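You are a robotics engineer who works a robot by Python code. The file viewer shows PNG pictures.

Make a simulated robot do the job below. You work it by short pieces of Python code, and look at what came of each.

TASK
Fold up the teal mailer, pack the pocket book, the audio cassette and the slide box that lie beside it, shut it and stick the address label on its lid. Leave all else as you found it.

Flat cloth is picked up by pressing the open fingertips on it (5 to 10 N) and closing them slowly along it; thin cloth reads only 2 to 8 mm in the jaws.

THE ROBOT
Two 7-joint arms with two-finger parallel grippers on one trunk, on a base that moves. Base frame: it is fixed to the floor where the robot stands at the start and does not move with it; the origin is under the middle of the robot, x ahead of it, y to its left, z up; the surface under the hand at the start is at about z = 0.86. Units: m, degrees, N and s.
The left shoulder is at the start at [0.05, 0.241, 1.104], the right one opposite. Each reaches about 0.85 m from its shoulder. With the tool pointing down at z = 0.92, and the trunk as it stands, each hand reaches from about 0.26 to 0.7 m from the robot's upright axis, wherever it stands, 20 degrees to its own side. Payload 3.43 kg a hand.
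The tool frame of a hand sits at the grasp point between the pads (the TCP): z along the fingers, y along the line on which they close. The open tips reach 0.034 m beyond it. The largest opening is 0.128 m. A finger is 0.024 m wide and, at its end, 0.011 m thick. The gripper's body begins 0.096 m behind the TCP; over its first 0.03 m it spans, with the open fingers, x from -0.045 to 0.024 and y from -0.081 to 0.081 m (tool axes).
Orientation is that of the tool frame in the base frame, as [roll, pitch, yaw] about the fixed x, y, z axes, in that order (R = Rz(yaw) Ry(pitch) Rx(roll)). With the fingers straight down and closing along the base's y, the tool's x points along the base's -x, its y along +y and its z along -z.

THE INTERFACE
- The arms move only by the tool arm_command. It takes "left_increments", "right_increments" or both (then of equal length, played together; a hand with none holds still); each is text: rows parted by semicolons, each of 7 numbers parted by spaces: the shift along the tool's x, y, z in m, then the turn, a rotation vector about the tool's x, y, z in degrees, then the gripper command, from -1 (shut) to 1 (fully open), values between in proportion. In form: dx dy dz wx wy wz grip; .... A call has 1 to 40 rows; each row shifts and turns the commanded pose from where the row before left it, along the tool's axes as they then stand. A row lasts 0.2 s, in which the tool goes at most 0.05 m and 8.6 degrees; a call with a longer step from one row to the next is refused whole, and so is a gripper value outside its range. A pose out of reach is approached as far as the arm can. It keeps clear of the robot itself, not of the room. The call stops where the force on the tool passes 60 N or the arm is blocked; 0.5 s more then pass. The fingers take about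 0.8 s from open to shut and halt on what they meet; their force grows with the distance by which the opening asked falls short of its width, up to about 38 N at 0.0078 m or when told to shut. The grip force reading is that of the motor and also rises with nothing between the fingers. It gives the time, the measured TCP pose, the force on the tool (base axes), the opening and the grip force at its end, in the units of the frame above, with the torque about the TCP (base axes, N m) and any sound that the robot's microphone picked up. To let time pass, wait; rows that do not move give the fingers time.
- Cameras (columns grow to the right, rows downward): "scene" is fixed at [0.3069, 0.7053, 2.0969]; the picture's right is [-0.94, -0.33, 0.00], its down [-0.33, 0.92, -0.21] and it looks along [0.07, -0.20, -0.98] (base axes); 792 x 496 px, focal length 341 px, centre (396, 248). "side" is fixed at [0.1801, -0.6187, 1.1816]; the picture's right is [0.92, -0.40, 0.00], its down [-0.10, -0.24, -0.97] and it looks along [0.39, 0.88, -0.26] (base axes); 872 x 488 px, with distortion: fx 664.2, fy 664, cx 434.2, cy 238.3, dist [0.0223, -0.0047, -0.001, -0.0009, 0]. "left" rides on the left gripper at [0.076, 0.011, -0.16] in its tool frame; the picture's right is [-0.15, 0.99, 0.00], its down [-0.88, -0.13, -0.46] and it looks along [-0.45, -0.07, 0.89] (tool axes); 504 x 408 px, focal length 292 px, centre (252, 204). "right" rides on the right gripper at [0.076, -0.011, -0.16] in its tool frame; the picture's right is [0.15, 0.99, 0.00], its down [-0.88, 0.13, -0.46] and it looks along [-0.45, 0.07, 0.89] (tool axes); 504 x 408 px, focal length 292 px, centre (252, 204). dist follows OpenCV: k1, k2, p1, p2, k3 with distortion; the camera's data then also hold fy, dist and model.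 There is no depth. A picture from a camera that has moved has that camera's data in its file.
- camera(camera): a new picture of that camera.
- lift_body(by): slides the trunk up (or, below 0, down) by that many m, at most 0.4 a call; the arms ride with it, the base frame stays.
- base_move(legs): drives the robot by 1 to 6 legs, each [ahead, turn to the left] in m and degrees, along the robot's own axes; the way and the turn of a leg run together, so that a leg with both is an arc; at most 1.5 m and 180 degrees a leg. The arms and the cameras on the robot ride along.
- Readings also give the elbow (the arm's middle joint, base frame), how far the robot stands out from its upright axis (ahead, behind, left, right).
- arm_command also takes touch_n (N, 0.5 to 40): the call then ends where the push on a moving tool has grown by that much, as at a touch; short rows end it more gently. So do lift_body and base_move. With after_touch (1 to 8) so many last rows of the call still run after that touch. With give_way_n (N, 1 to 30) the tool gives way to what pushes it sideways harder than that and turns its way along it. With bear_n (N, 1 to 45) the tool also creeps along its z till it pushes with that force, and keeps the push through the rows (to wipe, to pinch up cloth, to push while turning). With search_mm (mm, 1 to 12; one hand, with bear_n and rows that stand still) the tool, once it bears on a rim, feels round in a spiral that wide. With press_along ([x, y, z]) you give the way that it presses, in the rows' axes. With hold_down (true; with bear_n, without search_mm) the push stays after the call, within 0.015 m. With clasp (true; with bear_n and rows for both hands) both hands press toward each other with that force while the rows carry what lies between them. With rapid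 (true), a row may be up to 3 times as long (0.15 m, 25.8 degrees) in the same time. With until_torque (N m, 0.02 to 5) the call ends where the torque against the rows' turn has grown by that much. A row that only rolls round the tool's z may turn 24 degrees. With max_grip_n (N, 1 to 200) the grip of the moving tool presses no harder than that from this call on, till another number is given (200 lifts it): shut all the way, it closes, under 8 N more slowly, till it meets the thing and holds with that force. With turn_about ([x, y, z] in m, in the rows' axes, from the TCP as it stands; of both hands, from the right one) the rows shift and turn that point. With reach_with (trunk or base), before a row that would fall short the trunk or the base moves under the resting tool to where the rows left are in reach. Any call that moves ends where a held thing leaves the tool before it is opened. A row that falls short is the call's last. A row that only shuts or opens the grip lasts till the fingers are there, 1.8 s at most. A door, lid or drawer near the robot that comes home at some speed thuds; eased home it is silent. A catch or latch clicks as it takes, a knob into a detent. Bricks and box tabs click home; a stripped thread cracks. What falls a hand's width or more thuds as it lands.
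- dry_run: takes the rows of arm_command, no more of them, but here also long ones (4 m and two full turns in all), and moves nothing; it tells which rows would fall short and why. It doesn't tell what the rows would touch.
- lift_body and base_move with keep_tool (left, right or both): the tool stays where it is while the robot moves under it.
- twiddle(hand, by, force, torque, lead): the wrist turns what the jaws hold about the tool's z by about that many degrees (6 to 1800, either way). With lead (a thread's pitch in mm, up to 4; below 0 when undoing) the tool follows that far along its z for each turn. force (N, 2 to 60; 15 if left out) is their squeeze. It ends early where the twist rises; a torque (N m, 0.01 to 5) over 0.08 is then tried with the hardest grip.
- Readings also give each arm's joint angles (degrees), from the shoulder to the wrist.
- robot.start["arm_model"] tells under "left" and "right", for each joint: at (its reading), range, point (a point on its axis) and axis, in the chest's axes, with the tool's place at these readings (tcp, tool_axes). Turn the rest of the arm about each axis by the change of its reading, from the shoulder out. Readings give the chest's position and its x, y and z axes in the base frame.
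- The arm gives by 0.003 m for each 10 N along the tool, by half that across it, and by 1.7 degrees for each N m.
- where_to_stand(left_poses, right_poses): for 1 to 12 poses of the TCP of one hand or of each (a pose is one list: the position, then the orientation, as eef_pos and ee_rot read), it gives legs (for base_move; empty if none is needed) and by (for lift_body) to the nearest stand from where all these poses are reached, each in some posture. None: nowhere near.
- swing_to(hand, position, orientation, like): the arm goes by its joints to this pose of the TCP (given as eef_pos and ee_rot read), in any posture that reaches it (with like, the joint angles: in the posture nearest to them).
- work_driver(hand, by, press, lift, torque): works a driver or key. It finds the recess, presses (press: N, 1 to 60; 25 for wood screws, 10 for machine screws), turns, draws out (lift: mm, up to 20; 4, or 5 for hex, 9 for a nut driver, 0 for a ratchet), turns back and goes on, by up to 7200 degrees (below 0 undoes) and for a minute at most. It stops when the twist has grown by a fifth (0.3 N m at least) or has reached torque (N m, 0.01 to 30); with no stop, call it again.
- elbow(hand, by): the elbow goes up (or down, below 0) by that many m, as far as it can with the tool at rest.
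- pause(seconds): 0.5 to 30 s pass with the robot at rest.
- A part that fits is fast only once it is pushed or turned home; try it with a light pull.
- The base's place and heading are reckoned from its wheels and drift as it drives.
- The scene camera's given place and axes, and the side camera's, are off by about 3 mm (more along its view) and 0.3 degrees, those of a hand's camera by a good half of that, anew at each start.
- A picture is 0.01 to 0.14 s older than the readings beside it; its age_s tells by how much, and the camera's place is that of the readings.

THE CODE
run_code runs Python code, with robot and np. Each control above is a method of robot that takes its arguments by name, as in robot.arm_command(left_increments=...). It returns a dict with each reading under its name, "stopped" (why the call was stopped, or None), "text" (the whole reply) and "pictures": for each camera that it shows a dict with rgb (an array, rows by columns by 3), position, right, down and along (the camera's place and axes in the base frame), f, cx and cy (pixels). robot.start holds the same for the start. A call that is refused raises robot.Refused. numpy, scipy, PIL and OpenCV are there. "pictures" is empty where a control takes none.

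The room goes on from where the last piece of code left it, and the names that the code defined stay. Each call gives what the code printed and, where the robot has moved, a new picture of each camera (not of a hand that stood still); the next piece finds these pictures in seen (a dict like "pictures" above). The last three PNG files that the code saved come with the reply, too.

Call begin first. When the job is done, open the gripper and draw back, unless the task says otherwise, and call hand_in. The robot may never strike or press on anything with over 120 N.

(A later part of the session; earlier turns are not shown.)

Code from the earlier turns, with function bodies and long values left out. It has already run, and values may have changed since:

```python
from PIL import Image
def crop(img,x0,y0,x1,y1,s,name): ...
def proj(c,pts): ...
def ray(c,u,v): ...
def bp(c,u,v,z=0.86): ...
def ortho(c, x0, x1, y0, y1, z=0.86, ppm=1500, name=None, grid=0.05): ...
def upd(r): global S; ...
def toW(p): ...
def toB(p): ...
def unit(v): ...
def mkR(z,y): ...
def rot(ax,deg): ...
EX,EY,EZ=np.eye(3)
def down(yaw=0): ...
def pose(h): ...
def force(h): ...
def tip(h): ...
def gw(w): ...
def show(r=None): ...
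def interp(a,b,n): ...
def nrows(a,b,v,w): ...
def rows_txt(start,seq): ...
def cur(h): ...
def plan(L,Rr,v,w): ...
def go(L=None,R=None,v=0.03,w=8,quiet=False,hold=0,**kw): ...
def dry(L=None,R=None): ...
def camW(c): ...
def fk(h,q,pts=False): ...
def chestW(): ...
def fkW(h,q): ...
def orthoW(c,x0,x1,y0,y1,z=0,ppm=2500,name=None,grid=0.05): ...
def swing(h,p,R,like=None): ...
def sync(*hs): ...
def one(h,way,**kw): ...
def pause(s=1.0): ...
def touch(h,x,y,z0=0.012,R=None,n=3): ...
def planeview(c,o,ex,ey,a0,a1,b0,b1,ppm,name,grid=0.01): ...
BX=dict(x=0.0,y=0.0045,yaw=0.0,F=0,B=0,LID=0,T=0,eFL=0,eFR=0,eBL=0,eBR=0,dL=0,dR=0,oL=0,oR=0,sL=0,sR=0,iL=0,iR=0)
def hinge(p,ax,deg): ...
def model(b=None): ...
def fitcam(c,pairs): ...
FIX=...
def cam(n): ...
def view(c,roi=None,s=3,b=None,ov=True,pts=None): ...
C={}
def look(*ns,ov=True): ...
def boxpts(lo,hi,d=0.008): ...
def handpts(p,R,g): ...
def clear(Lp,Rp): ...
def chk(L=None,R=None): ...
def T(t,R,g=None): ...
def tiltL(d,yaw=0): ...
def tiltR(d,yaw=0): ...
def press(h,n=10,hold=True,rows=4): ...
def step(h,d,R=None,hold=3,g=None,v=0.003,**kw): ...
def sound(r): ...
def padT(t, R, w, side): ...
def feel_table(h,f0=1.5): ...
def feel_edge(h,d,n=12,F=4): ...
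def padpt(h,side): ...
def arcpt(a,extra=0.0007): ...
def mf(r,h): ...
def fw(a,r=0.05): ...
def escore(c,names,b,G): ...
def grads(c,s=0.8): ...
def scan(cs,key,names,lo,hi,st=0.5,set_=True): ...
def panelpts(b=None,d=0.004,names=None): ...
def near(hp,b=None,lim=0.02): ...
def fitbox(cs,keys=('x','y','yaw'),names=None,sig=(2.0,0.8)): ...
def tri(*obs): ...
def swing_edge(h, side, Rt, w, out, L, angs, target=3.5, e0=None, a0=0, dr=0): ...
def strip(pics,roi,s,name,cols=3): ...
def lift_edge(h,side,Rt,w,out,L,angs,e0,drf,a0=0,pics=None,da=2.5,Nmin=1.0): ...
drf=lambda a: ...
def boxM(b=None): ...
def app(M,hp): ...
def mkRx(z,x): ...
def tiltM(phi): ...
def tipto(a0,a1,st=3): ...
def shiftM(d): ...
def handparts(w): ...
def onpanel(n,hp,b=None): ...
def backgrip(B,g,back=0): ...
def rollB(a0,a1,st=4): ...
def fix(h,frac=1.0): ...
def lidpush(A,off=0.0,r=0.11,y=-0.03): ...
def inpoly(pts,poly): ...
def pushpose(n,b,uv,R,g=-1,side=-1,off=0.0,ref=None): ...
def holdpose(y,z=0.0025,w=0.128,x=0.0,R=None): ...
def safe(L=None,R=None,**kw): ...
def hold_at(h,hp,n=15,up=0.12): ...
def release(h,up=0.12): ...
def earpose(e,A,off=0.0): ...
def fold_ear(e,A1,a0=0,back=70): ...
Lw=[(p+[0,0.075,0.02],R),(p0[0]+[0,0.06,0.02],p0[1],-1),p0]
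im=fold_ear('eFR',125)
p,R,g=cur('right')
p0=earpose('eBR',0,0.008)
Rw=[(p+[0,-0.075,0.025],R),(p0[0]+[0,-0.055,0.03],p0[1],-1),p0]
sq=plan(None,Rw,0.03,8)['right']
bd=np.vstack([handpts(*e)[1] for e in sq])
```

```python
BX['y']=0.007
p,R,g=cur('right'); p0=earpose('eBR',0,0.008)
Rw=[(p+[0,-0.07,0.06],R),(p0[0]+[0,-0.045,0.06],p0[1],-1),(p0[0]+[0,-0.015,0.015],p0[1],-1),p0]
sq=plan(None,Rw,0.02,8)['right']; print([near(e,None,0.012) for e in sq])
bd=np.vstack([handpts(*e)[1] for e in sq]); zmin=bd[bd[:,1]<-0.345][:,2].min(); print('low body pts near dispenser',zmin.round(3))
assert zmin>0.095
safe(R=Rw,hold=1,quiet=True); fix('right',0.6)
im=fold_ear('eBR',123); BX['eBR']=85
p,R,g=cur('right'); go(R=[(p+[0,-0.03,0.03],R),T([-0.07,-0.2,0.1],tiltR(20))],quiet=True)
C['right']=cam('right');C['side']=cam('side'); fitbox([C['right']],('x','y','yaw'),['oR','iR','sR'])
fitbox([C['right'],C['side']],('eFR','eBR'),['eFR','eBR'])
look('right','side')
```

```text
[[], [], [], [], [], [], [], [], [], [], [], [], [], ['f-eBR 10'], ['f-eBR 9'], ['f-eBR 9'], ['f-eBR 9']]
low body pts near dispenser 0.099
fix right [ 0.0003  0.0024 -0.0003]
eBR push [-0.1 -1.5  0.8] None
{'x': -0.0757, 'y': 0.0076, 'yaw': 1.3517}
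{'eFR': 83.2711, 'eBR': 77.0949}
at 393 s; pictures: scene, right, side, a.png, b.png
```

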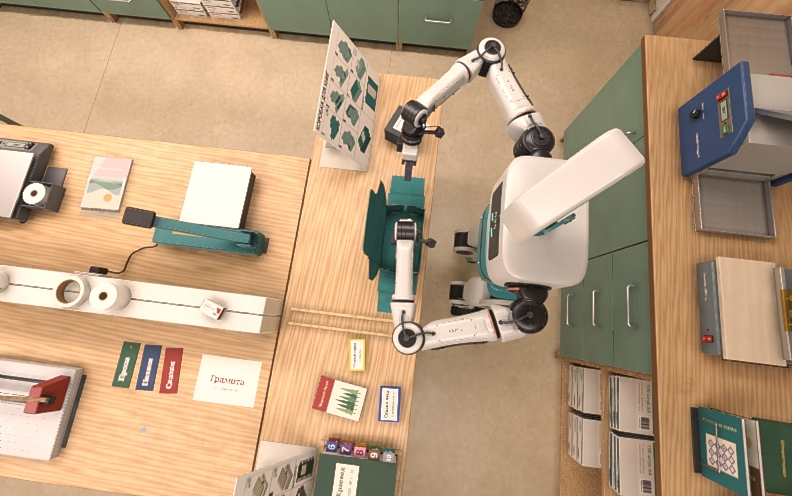

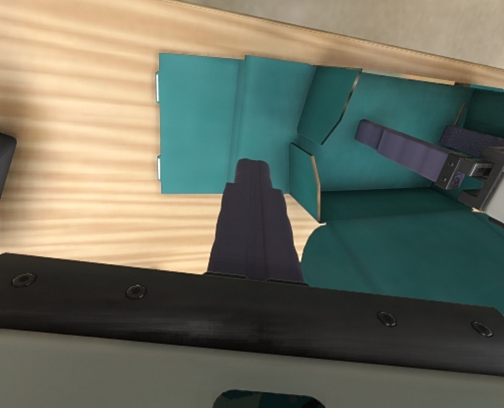

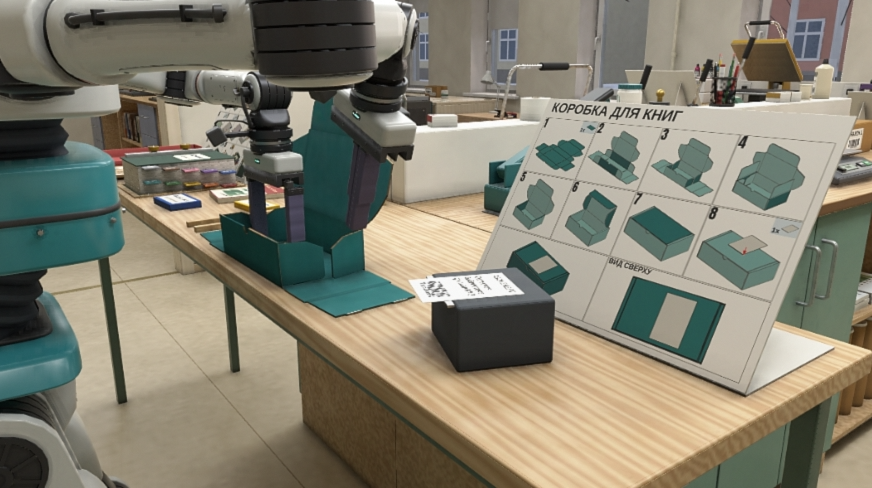

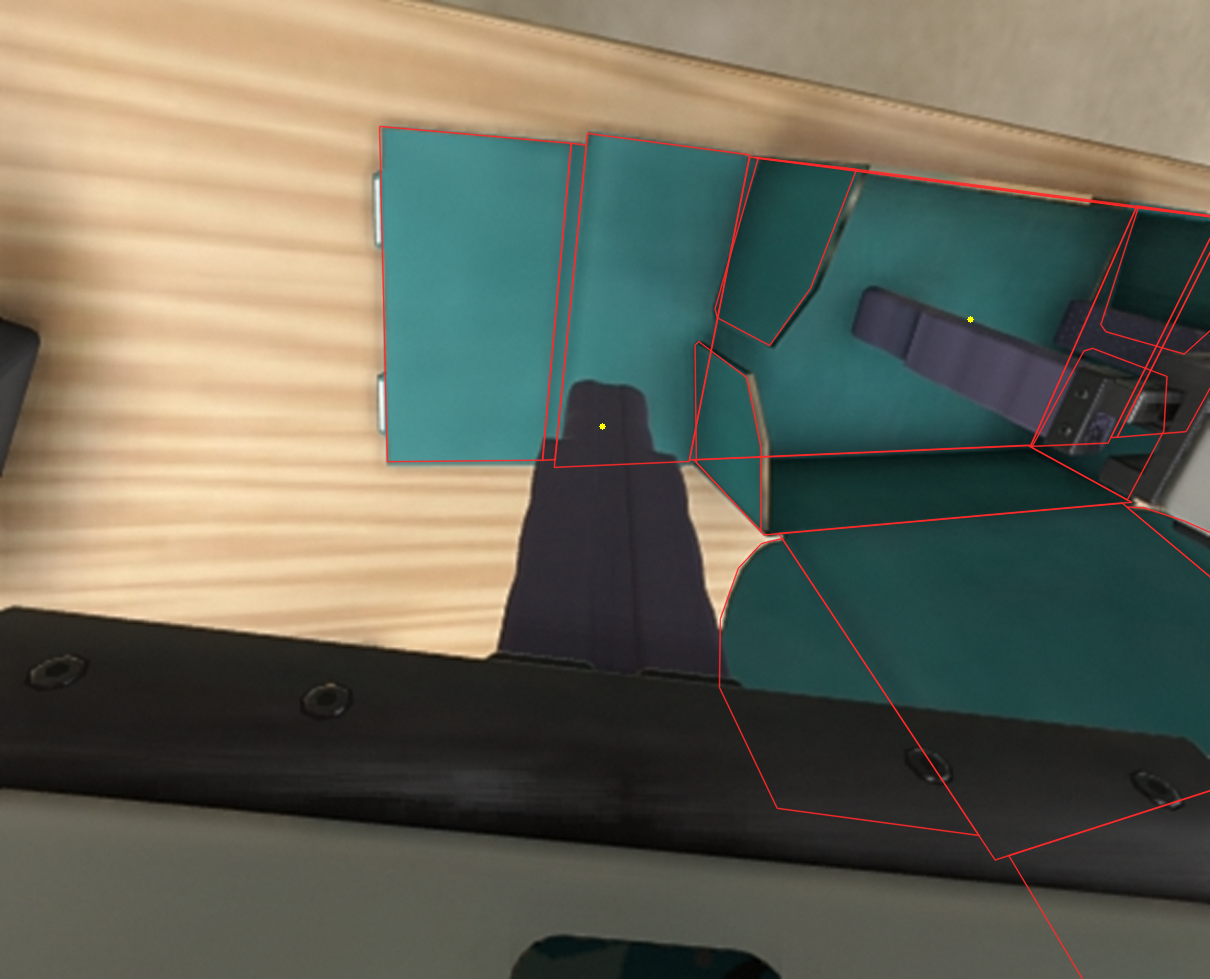

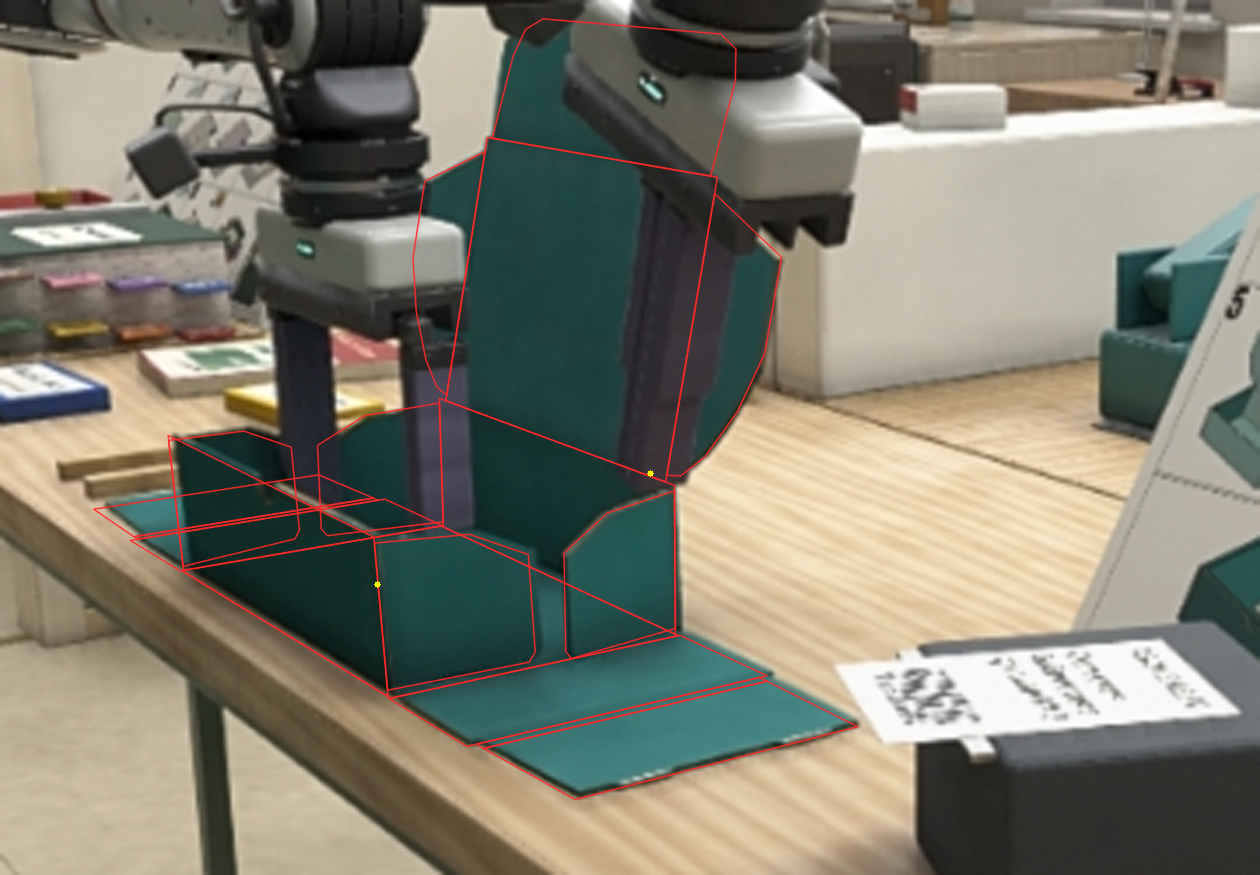

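```python
BX.update(x=-0.0745,y=0.0072,yaw=1.15)
safe(R=[earpose('eBR',70,0.02),earpose('eBR',75)],quiet=True)
im=fold_ear('eBR',133,a0=80)
p,R,g=cur('right'); go(R=[(p+[0,-0.03,0.03],R),T([-0.07,-0.2,0.1],tiltR(20))],quiet=True)
release('left',0.1)
BX['eBR']=84
C['right']=cam('right');C['side']=cam('side'); fitbox([C['right'],C['side']],('eFR','eBR'),['eFR','eBR'])
Hl=app(boxM(),T([0,0.028,0.0085],tiltL(38),-1)); print(near(Hl))
go(L=[(cur('left')[0],cur('left')[1],-1)],hold=3,quiet=True)
hold_at('left',Hl,20,up=0.09)
def sideR(s,tilt): return boxM()[:3,:3]@(tiltL(tilt) if s>0 else tiltR(tilt))
def bpt(x,y,z): return (boxM()@[x,y,z,1])[:3]
w=0.08; Rs=sideR(-1,3)
safe(R=[padT(bpt(0,-0.271,0.06),Rs,w,-1),padT(bpt(0,-0.271,0.012),Rs,w,-1)],hold=2,quiet=True); fix('right',0.7)
feel_table('right',1.0); step('right',[0,0,0.0003])
ok=feel_edge('right',boxM()[:3,1],14,F=3.0); print(ok)
look('right','side')
```

```text
eBR push [ 0.1 -1.7  0.6] None
{'eFR': 84.0917, 'eBR': 85.7852}
['f-base 1']
fix left [-0.0004  0.0004 -0.0016]
t 408.1 stopped None []
  l tcp [-0.0756  0.0572  0.0336] tip [-0.075   0.0358  0.0071] z [ 0.02 -0.63 -0.78] y [-0.01  0.78 -0.63] F [-4.1  5.  19.3] w 0.0 J [  56   50  -73  115  -94   56 -123]
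  r tcp [-0.07   -0.2147  0.1329] tip [-0.0699 -0.2031  0.101 ] z [ 0.    0.34 -0.94] y [0.   0.94 0.34] F [0.4 0.5 0.8] w 0.0 J [  93   65  -90  116  -75   76 -130]
fix right [-0.001  -0.0011  0.0011]
r [-0.0692 -0.227   0.0028] F [-0.1  0.3  1. ] | other [-0.0748  0.0358  0.0068] [-3.8  4.4 19.7]  
r [-0.0688 -0.2253  0.0033] F [-0.1 -0.2 -0.1] | other [-0.0747  0.0358  0.0068] [-3.7  4.9 19.9]  
r [-0.0683 -0.2257  0.0032] F [ 0.1 -0.3 -0.3] | other [-0.0747  0.0357  0.0068] [-3.3  4.2 19.8]  
r [-0.0682 -0.2254  0.003 ] F [-0.1  0.  -0.1] | other [-0.0747  0.0357  0.0068] [-3.1  4.4 20.3]  
r [-0.0695 -0.2235  0.003 ] F [-0.6 -0.1 -0.1] | other [-0.0747  0.0357  0.0068] [-3.5  4.2 20. ]  
r [-0.07   -0.2212  0.0018] F [-0.3  0.3 -0.1] | other [-0.0746  0.0357  0.0068] [-3.1  4.7 19.9]  
r [-0.07   -0.2211  0.0016] F [0.5 0.4 0.3] | other [-0.0746  0.0357  0.0069] [-3.6  4.6 19.9]  
r [-0.07   -0.221   0.0016] F [ 0.4 -0.9  0.8] | other [-0.0747  0.0356  0.0069] [-3.4  4.6 19.9]  
r [-0.0692 -0.2201  0.0011] F [ 0.5 -3.   3.4] | other [-0.0747  0.0356  0.0069] [-3.3  4.  19.8]  
r [-0.0692 -0.2196  0.0011] F [ 0.3 -3.3  3.1] | other [-0.0747  0.0356  0.0069] [-3.   4.8 20. ]  
r [-0.0701 -0.2175  0.0032] F [-0.1 -1.6  1.8] | other [-0.0746  0.0355  0.007 ] [-3.3  3.7 20. ]  
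r [-0.0703 -0.2175  0.003 ] F [ 1.7 -1.1  2.5] | other [-0.0745  0.0355  0.007 ] [-3.3  4.1 20. ]  
r [-0.0705 -0.2162  0.0025] F [-0.2 -0.9  1.1] | other [-0.0745  0.0355  0.007 ] [-3.4  4.5 20. ]  
r [-0.0691 -0.2153  0.0018] F [-1.1 -0.9  0.6] | other [-0.0746  0.0354  0.007 ] [-3.1  4.1 20.4]  
r [-0.0702 -0.2129  0.0026] F [0.2 0.1 0.4] | other [-0.0746  0.0354  0.007 ] [-3.   4.2 19.6]  
r [-0.0696 -0.214   0.003 ] F [-0.2 -1.8  1.9] | other [-0.0746  0.0354  0.0069] [-2.9  4.6 19.6]  
False
at 425 s; pictures: scene, right, left, side, a.png, b.png
```

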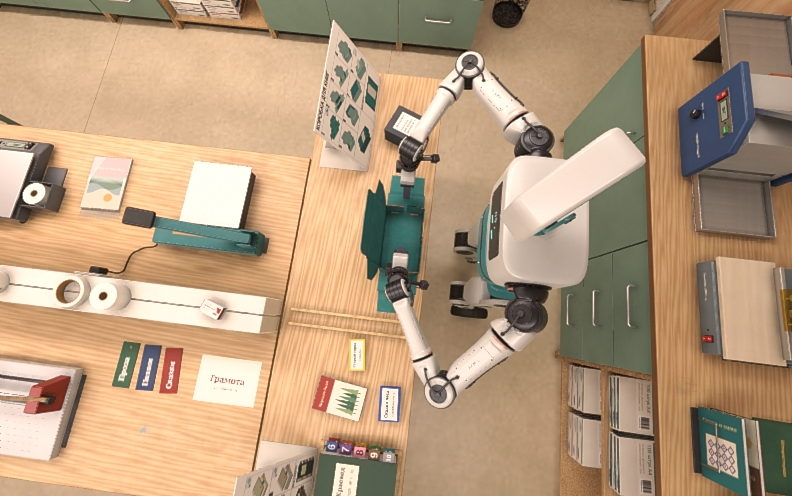

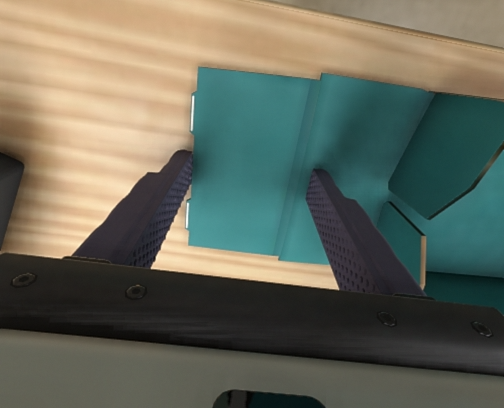

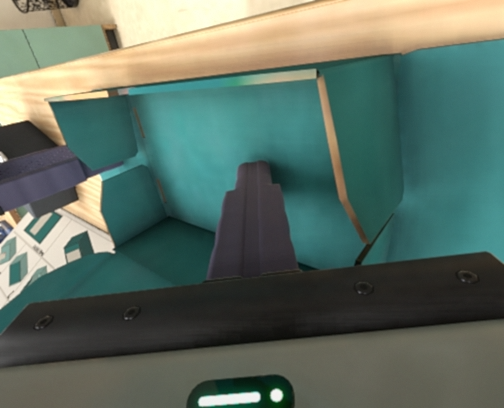

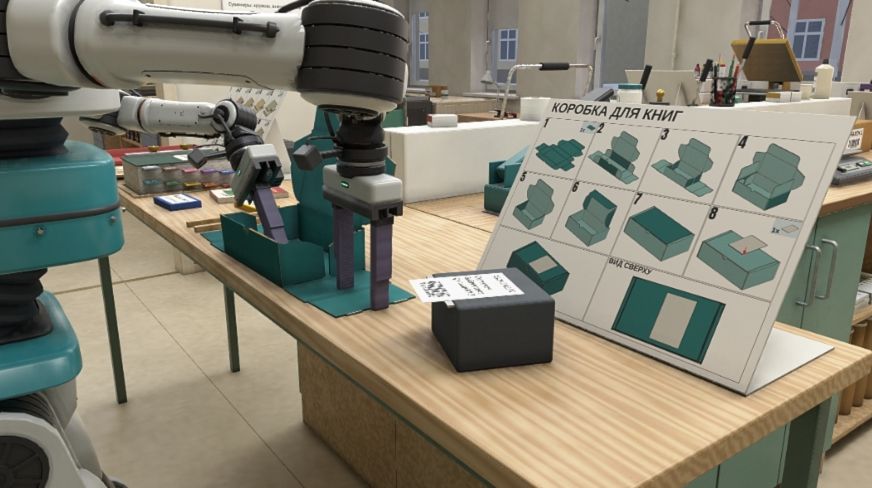

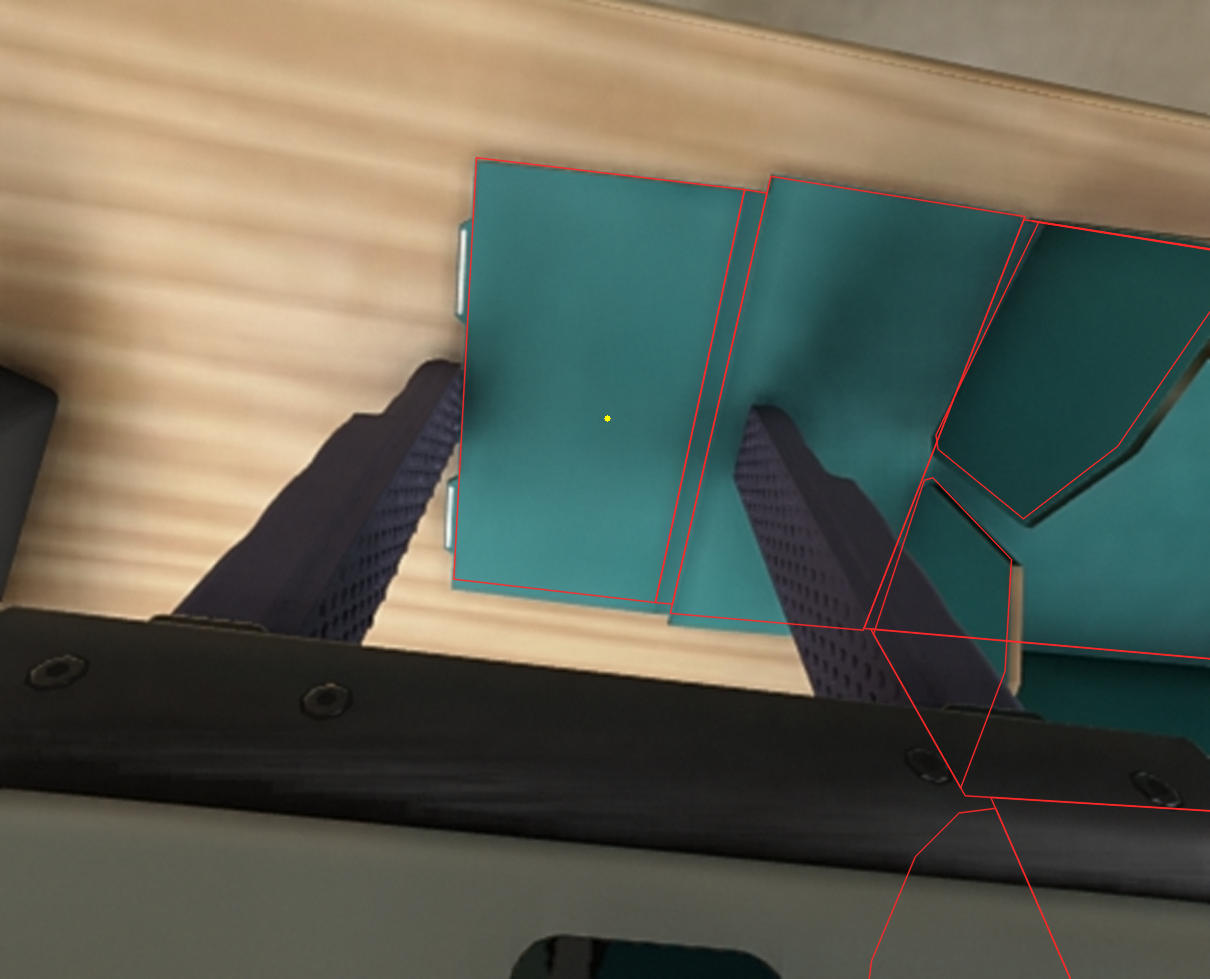

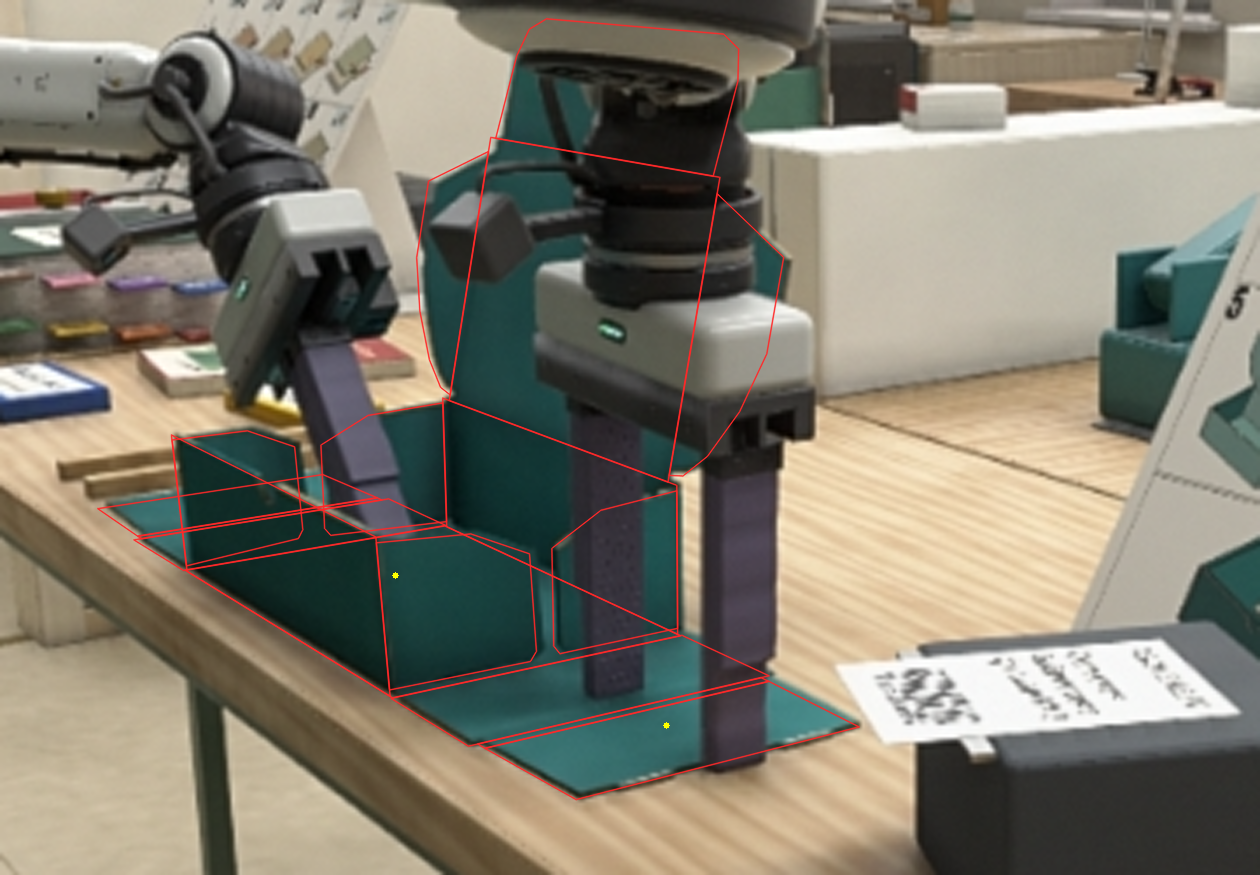

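```python
ok=feel_edge('right',boxM()[:3,1],6,F=3.0); print(ok)
e0=padpt('right',-1); pics=[]; out=-boxM()[:3,1]
drf=lambda a:np.interp(a,[0,8,20,30,40,50,60],[0,0,-0.002,-0.005,-0.0085,-0.012,-0.015])
if ok: ok=lift_edge('right',-1,Rs,w,out,0.145,[15,30,42,52],e0,drf,pics=pics,da=3,Nmin=0.6)
strip(pics,(230,120,450,330),3,'c.png',cols=2)
look('right','side',ov=False)
```

```text
r [-0.0696 -0.2137  0.0029] F [ 0.5 -4.4  1.4] | other [-0.0745  0.0354  0.0069] [-3.4  4.6 19.7]  
True
15 t 426.6 F [-0.8 -3.7  0.6] N 3.7 P 0.4 
30 t 427.8 F [-0.4 -0.6  0.2] N 0.6 P 0.1 
42 t 428.9 F [-0.1  0.1  0.3] N 0.1 P -0.3
at 429 s; pictures: scene, right, side, c.png, a.png, b.png
```

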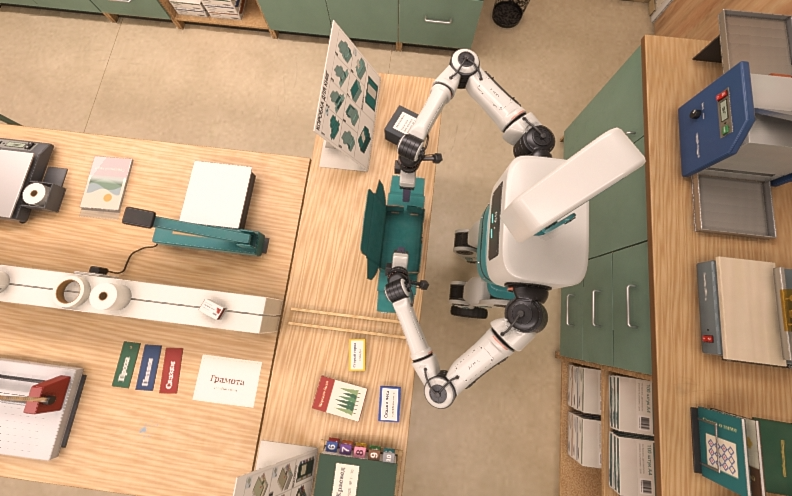

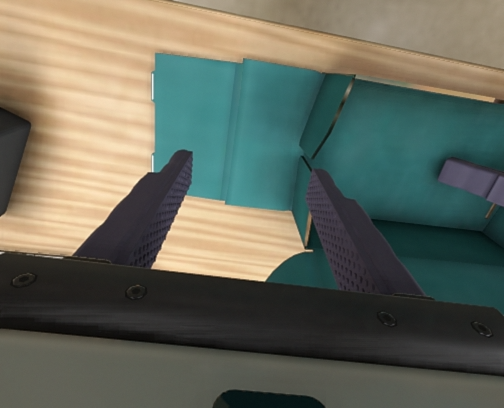

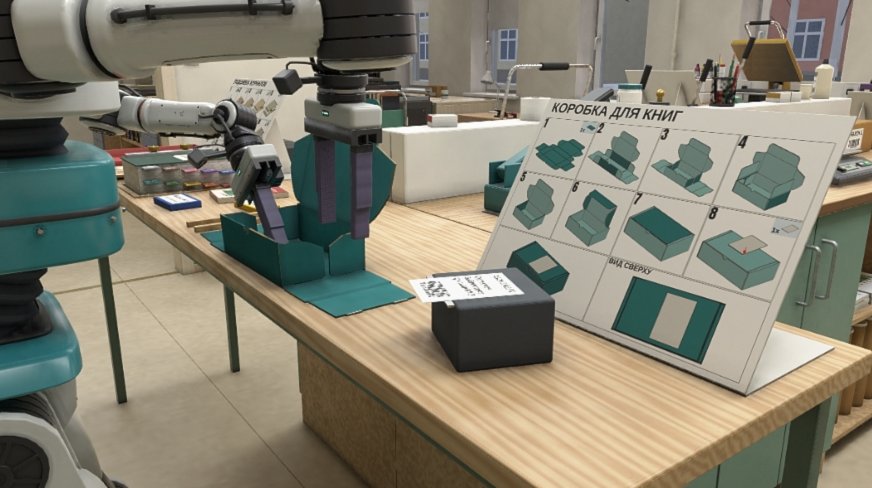

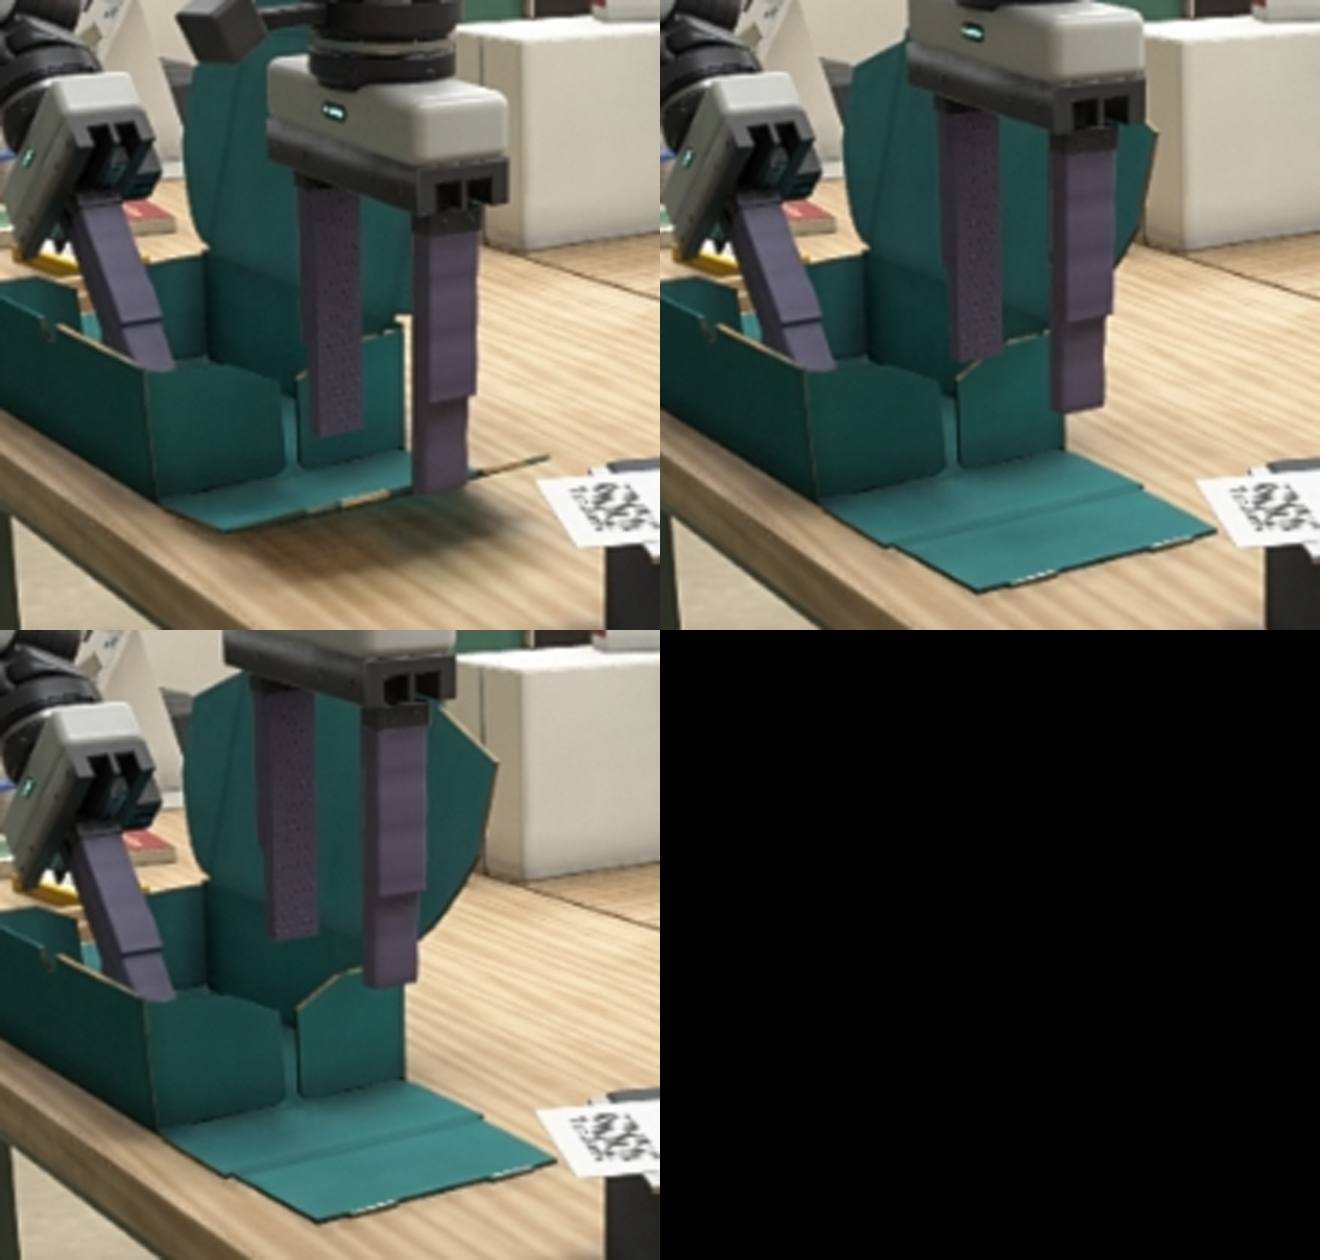

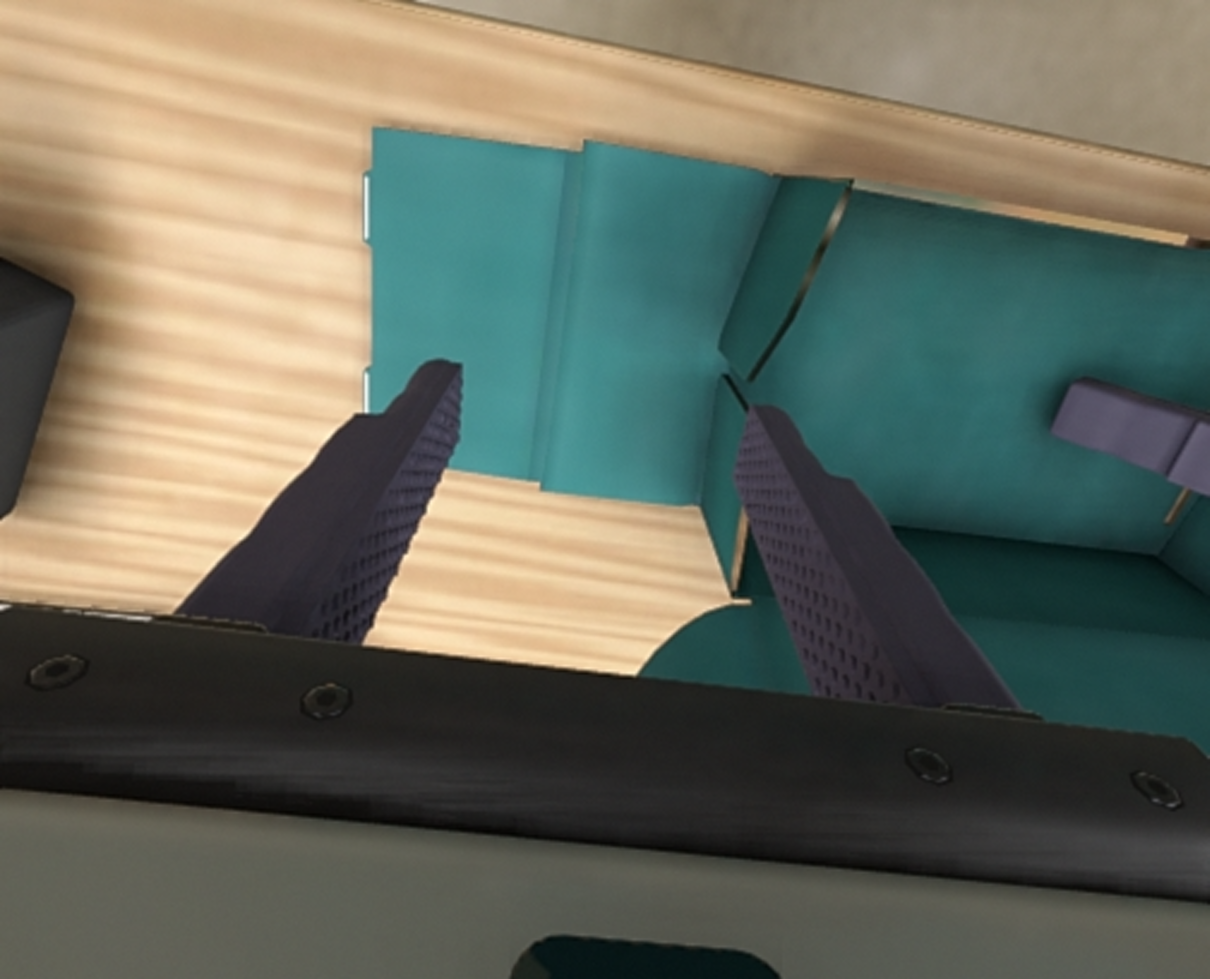

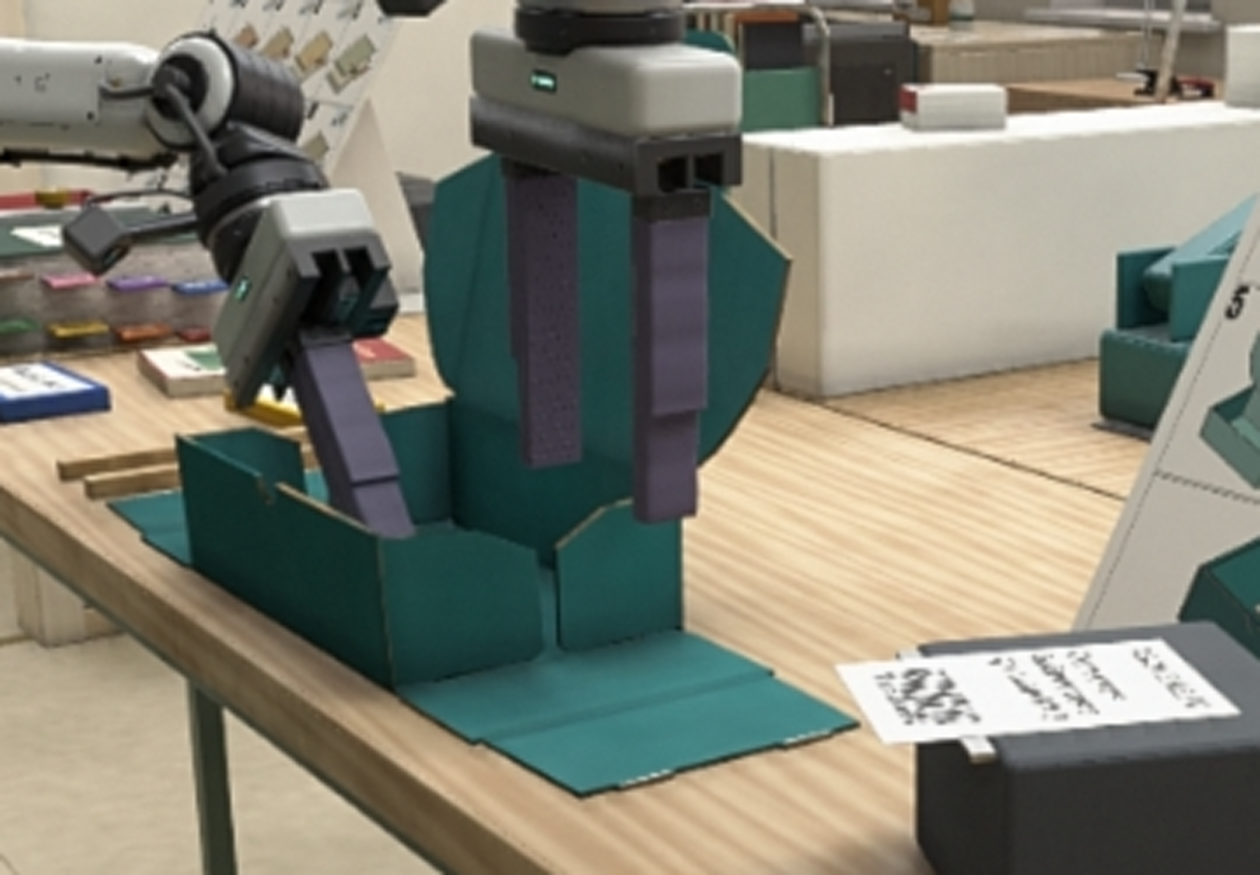

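```python
c=dict(cam('side')); c['rgb']=pics[0]; keep=dict(BX)
BX.update(x=-0.0738,yaw=1.0)
best=[]; G=grads(c)
for o in np.arange(0,16,1.0):
    for d in np.arange(0,34,1.0):
        best.append((escore(c,['oR','iR'],{**BX,'oR':o,'sR':d/2,'iR':d/2},G),o,d))
best.sort(reverse=True); print(best[:5]); _,o,d=best[0]
Image.fromarray(view(c,(270,240,430,320),9,b={**BX,'oR':o,'sR':d/2,'iR':d/2})).save('a.png')
Image.fromarray(view(c,(270,240,430,320),9,ov=False)).save('b.png')
```

```text
[(np.float64(4.6240761929298175), np.float64(7.0), np.float64(16.0)), (np.float64(4.538486364117183), np.float64(8.0), np.float64(14.0)), (np.float64(4.462297728866847), np.float64(8.0), np.float64(13.0)), (np.float64(4.448956898157434), np.float64(7.0), np.float64(17.0)), (np.float64(4.443885704446806), np.float64(7.0), np.float64(15.0))]
at 429 s; pictures: a.png, b.png
```

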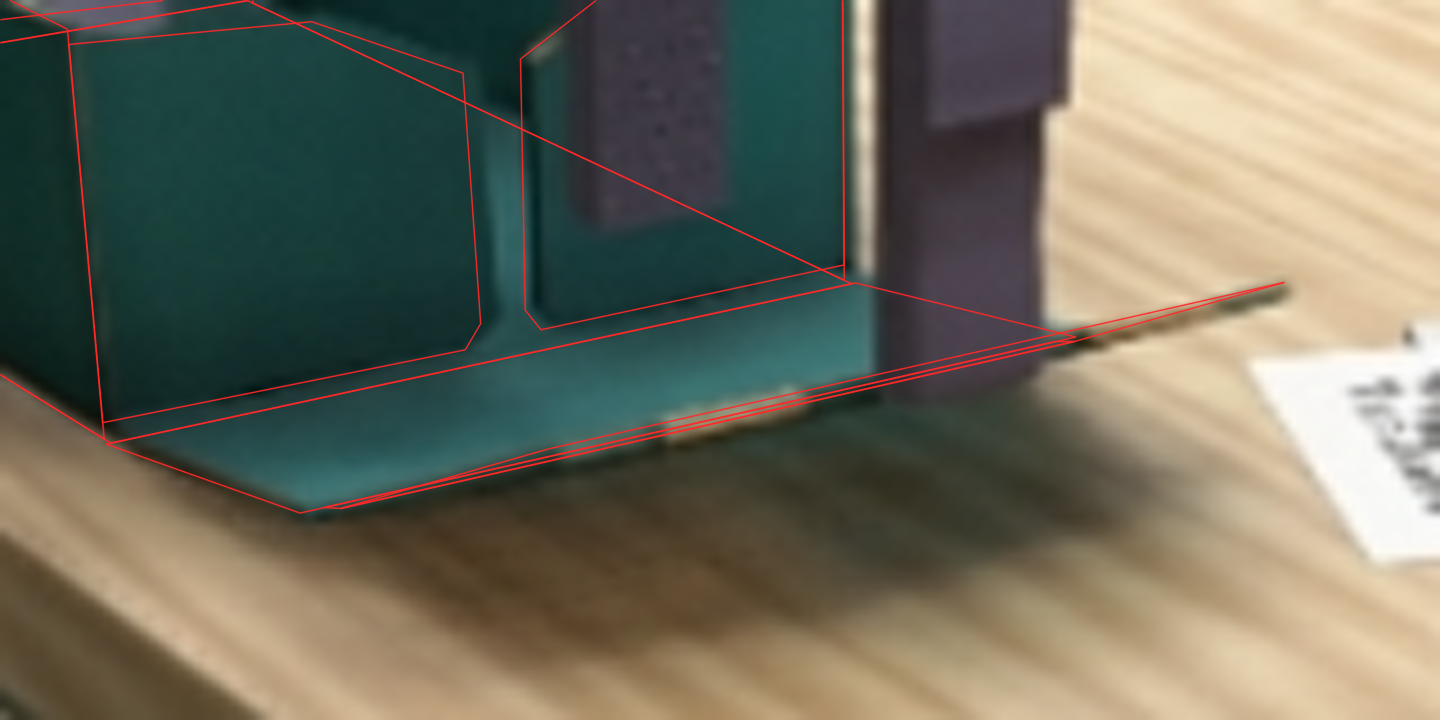

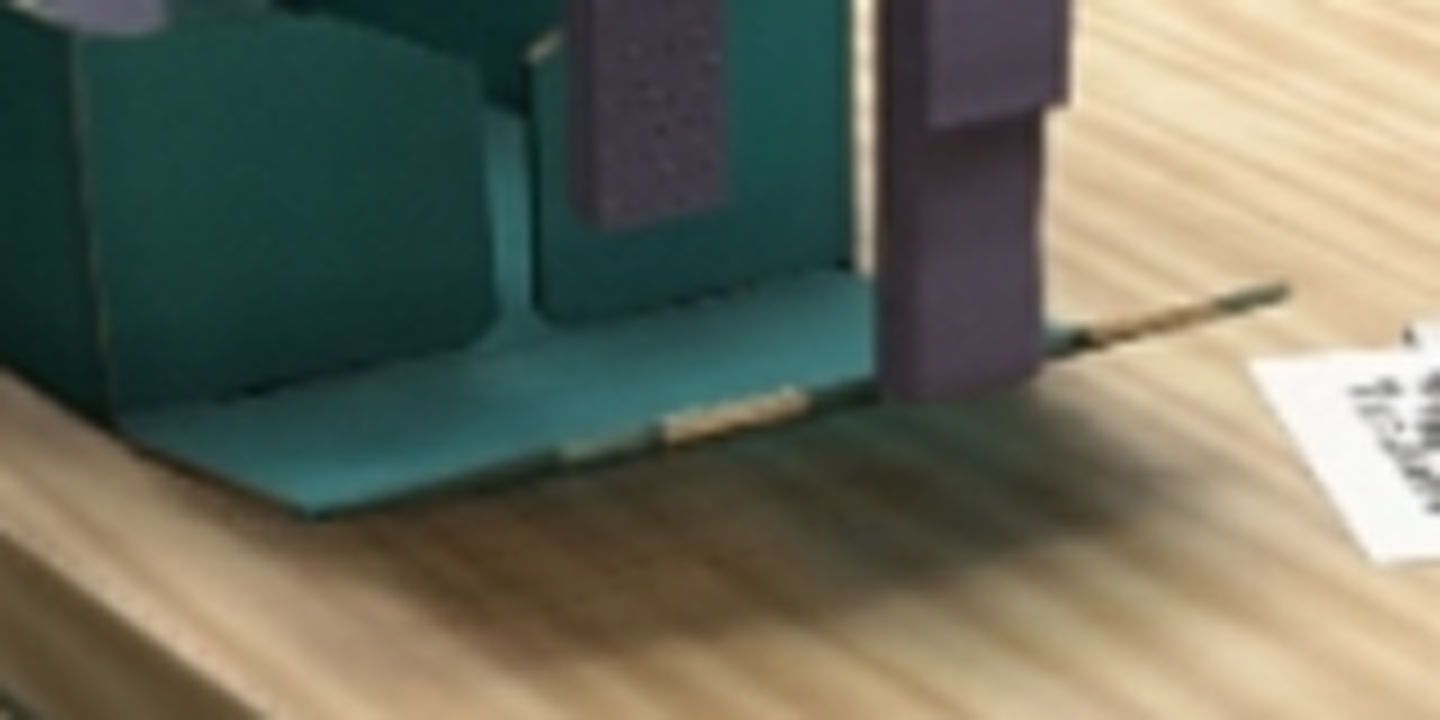

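```python
def chainpt(e0,out,t1,t2,L1=0.0735,L2=0.0715):
    t1,t2=np.radians([t1,t2]); return e0+out*(L1*np.cos(t1)+L2*np.cos(t2)-L1-L2)+EZ*(L1*np.sin(t1)+L2*np.sin(t2))
def lift_side(h,side,Rs,w,out,e0,pics):
    last=(0,0)
    for t in [(5,20),(7,42),(8,66)]:
        way=[padT(chainpt(e0,out,*(np.array(last)+(np.array(t)-last)*k/5)),Rs,w,side) for k in range(1,6)]
        r=one(h,way,v=0.03,quiet=True); f=force(h).round(1); print(t,f); pics.append(r['pictures']['side']['rgb']); last=t
        if f@out<0.7: return False
    return True
go(R=[padT(e0+out*0.01+[0,0,0.04],Rs,w,-1),padT(e0+out*0.007+[0,0,0.004],Rs,w,-1)],quiet=True)
go(R=[padT(e0+out*0.005,Rs,w,-1)],v=0.002,hold=2,quiet=True)
ok=feel_edge('right',-out,10,F=3.5); print(ok)
e0=padpt('right',-1); pics=[]
if ok: ok=lift_side('right',-1,Rs,w,out,e0,pics); print(ok)
strip(pics,(230,120,450,330),3,'c.png',cols=2)
look('right',ov=False)
```

```text
r [-0.0697 -0.2165  0.0017] F [-1.1 -3.4  6. ] | other [-0.0746  0.0347  0.0077] [-2.4  3.4 19.7]  
r [-0.07   -0.2163  0.0014] F [-0.4 -3.9  4. ] | other [-0.0746  0.0347  0.0077] [-3.7  3.2 19.3]  
r [-0.0689 -0.2156  0.0013] F [-1.2 -3.8  4.1] | other [-0.0746  0.0346  0.0077] [-2.7  3.4 19.4]  
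r [-0.0692 -0.215   0.002 ] F [-0.7 -4.1  4. ] | other [-0.0746  0.0346  0.0077] [-2.7  3.2 19.8]  
r [-0.0686 -0.2142  0.0027] F [-0.3 -3.9  3.9] | other [-0.0745  0.0345  0.0077] [-2.7  3.5 19.8]  
r [-0.0686 -0.2137  0.0027] F [ 0.2 -5.3  3.8] | other [-0.0745  0.0345  0.0077] [-2.6  3.6 19.5]  
r [-0.0699 -0.2133  0.0017] F [ 1.4 -6.4  3.5] | other [-0.0744  0.0346  0.0076] [-2.9  4.  19.5]  
r [-0.0699 -0.213   0.0016] F [ 0.2 -8.4  2.7] | other [-0.0744  0.0346  0.0076] [-3.   4.2 19.6]  
True
(5, 20) [ 0.4 -6.1  2. ]
Traceback (most recent call last):
  File "code59", line 15, in <module>
    if ok: ok=lift_side('right',-1,Rs,w,out,e0,pics); print(ok)
              ~~~~~~~~~^^^^^^^^^^^^^^^^^^^^^^^^^^^^^
  File "code59", line 8, in lift_side
    r=one(h,way,v=0.03,quiet=True); f=force(h).round(1); print(t,f); pics.append(r['pictures']['side']['rgb']); last=t
                                                                                 ~~~~~~~~~~~~~^^^^^^^^
KeyError: 'side'
at 439 s; pictures: scene, right, side
```

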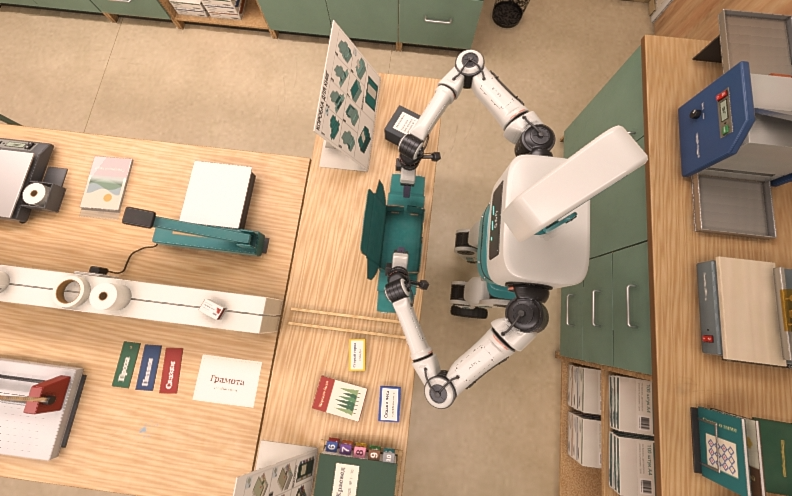

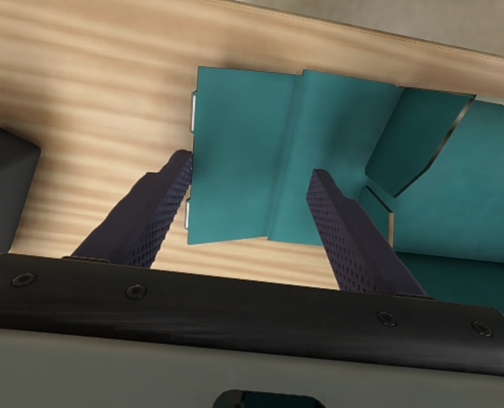

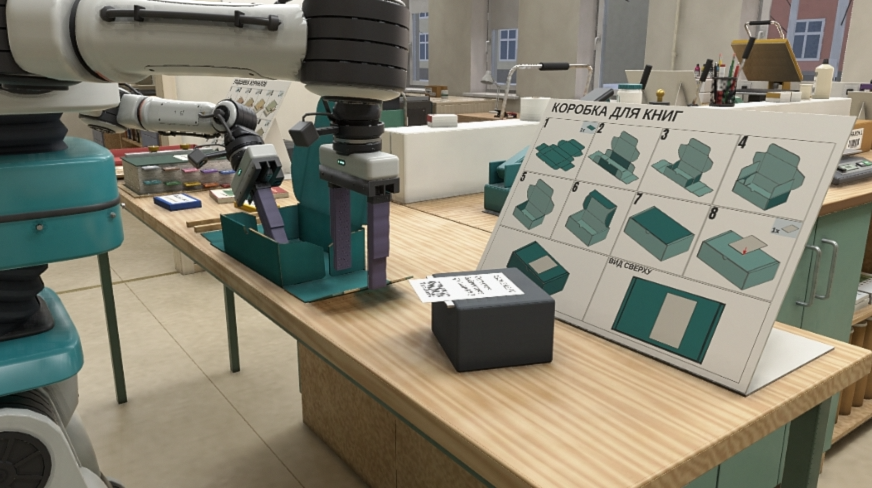

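```python
def lift_side(h,side,Rs,w,out,e0,pics,stages,last=(0,0)):
    for t in stages:
        way=[padT(chainpt(e0,out,*(np.array(last)+(np.array(t)-last)*k/5)),Rs,w,side) for k in range(1,6)]
        r=one(h,way,v=0.03,quiet=True); f=force(h).round(1); print(t,f); pics.append(cam('side')['rgb']); last=t
        if f@out<0.7: return False
    return True
ok=lift_side('right',-1,Rs,w,out,e0,pics,[(7,42),(8,66)],last=(5,20)); print(ok)
if ok:
    for o_,z_ in((0.088,0.072),(0.072,0.069)):
        r=go(R=[padT(e0+out*(o_-0.145)+[0,0,z_],Rs,w,-1)],v=0.005,hold=2,quiet=True); print(o_,mf(r,'right')); pics.append(cam('side')['rgb'])
strip(pics,(230,120,450,330),3,'c.png',cols=2)
look('right',ov=False)
```

```text
(7, 42) [-0.1 -0.5  0.1]
False
at 440 s; pictures: scene, right, side, c.png, a.png
```

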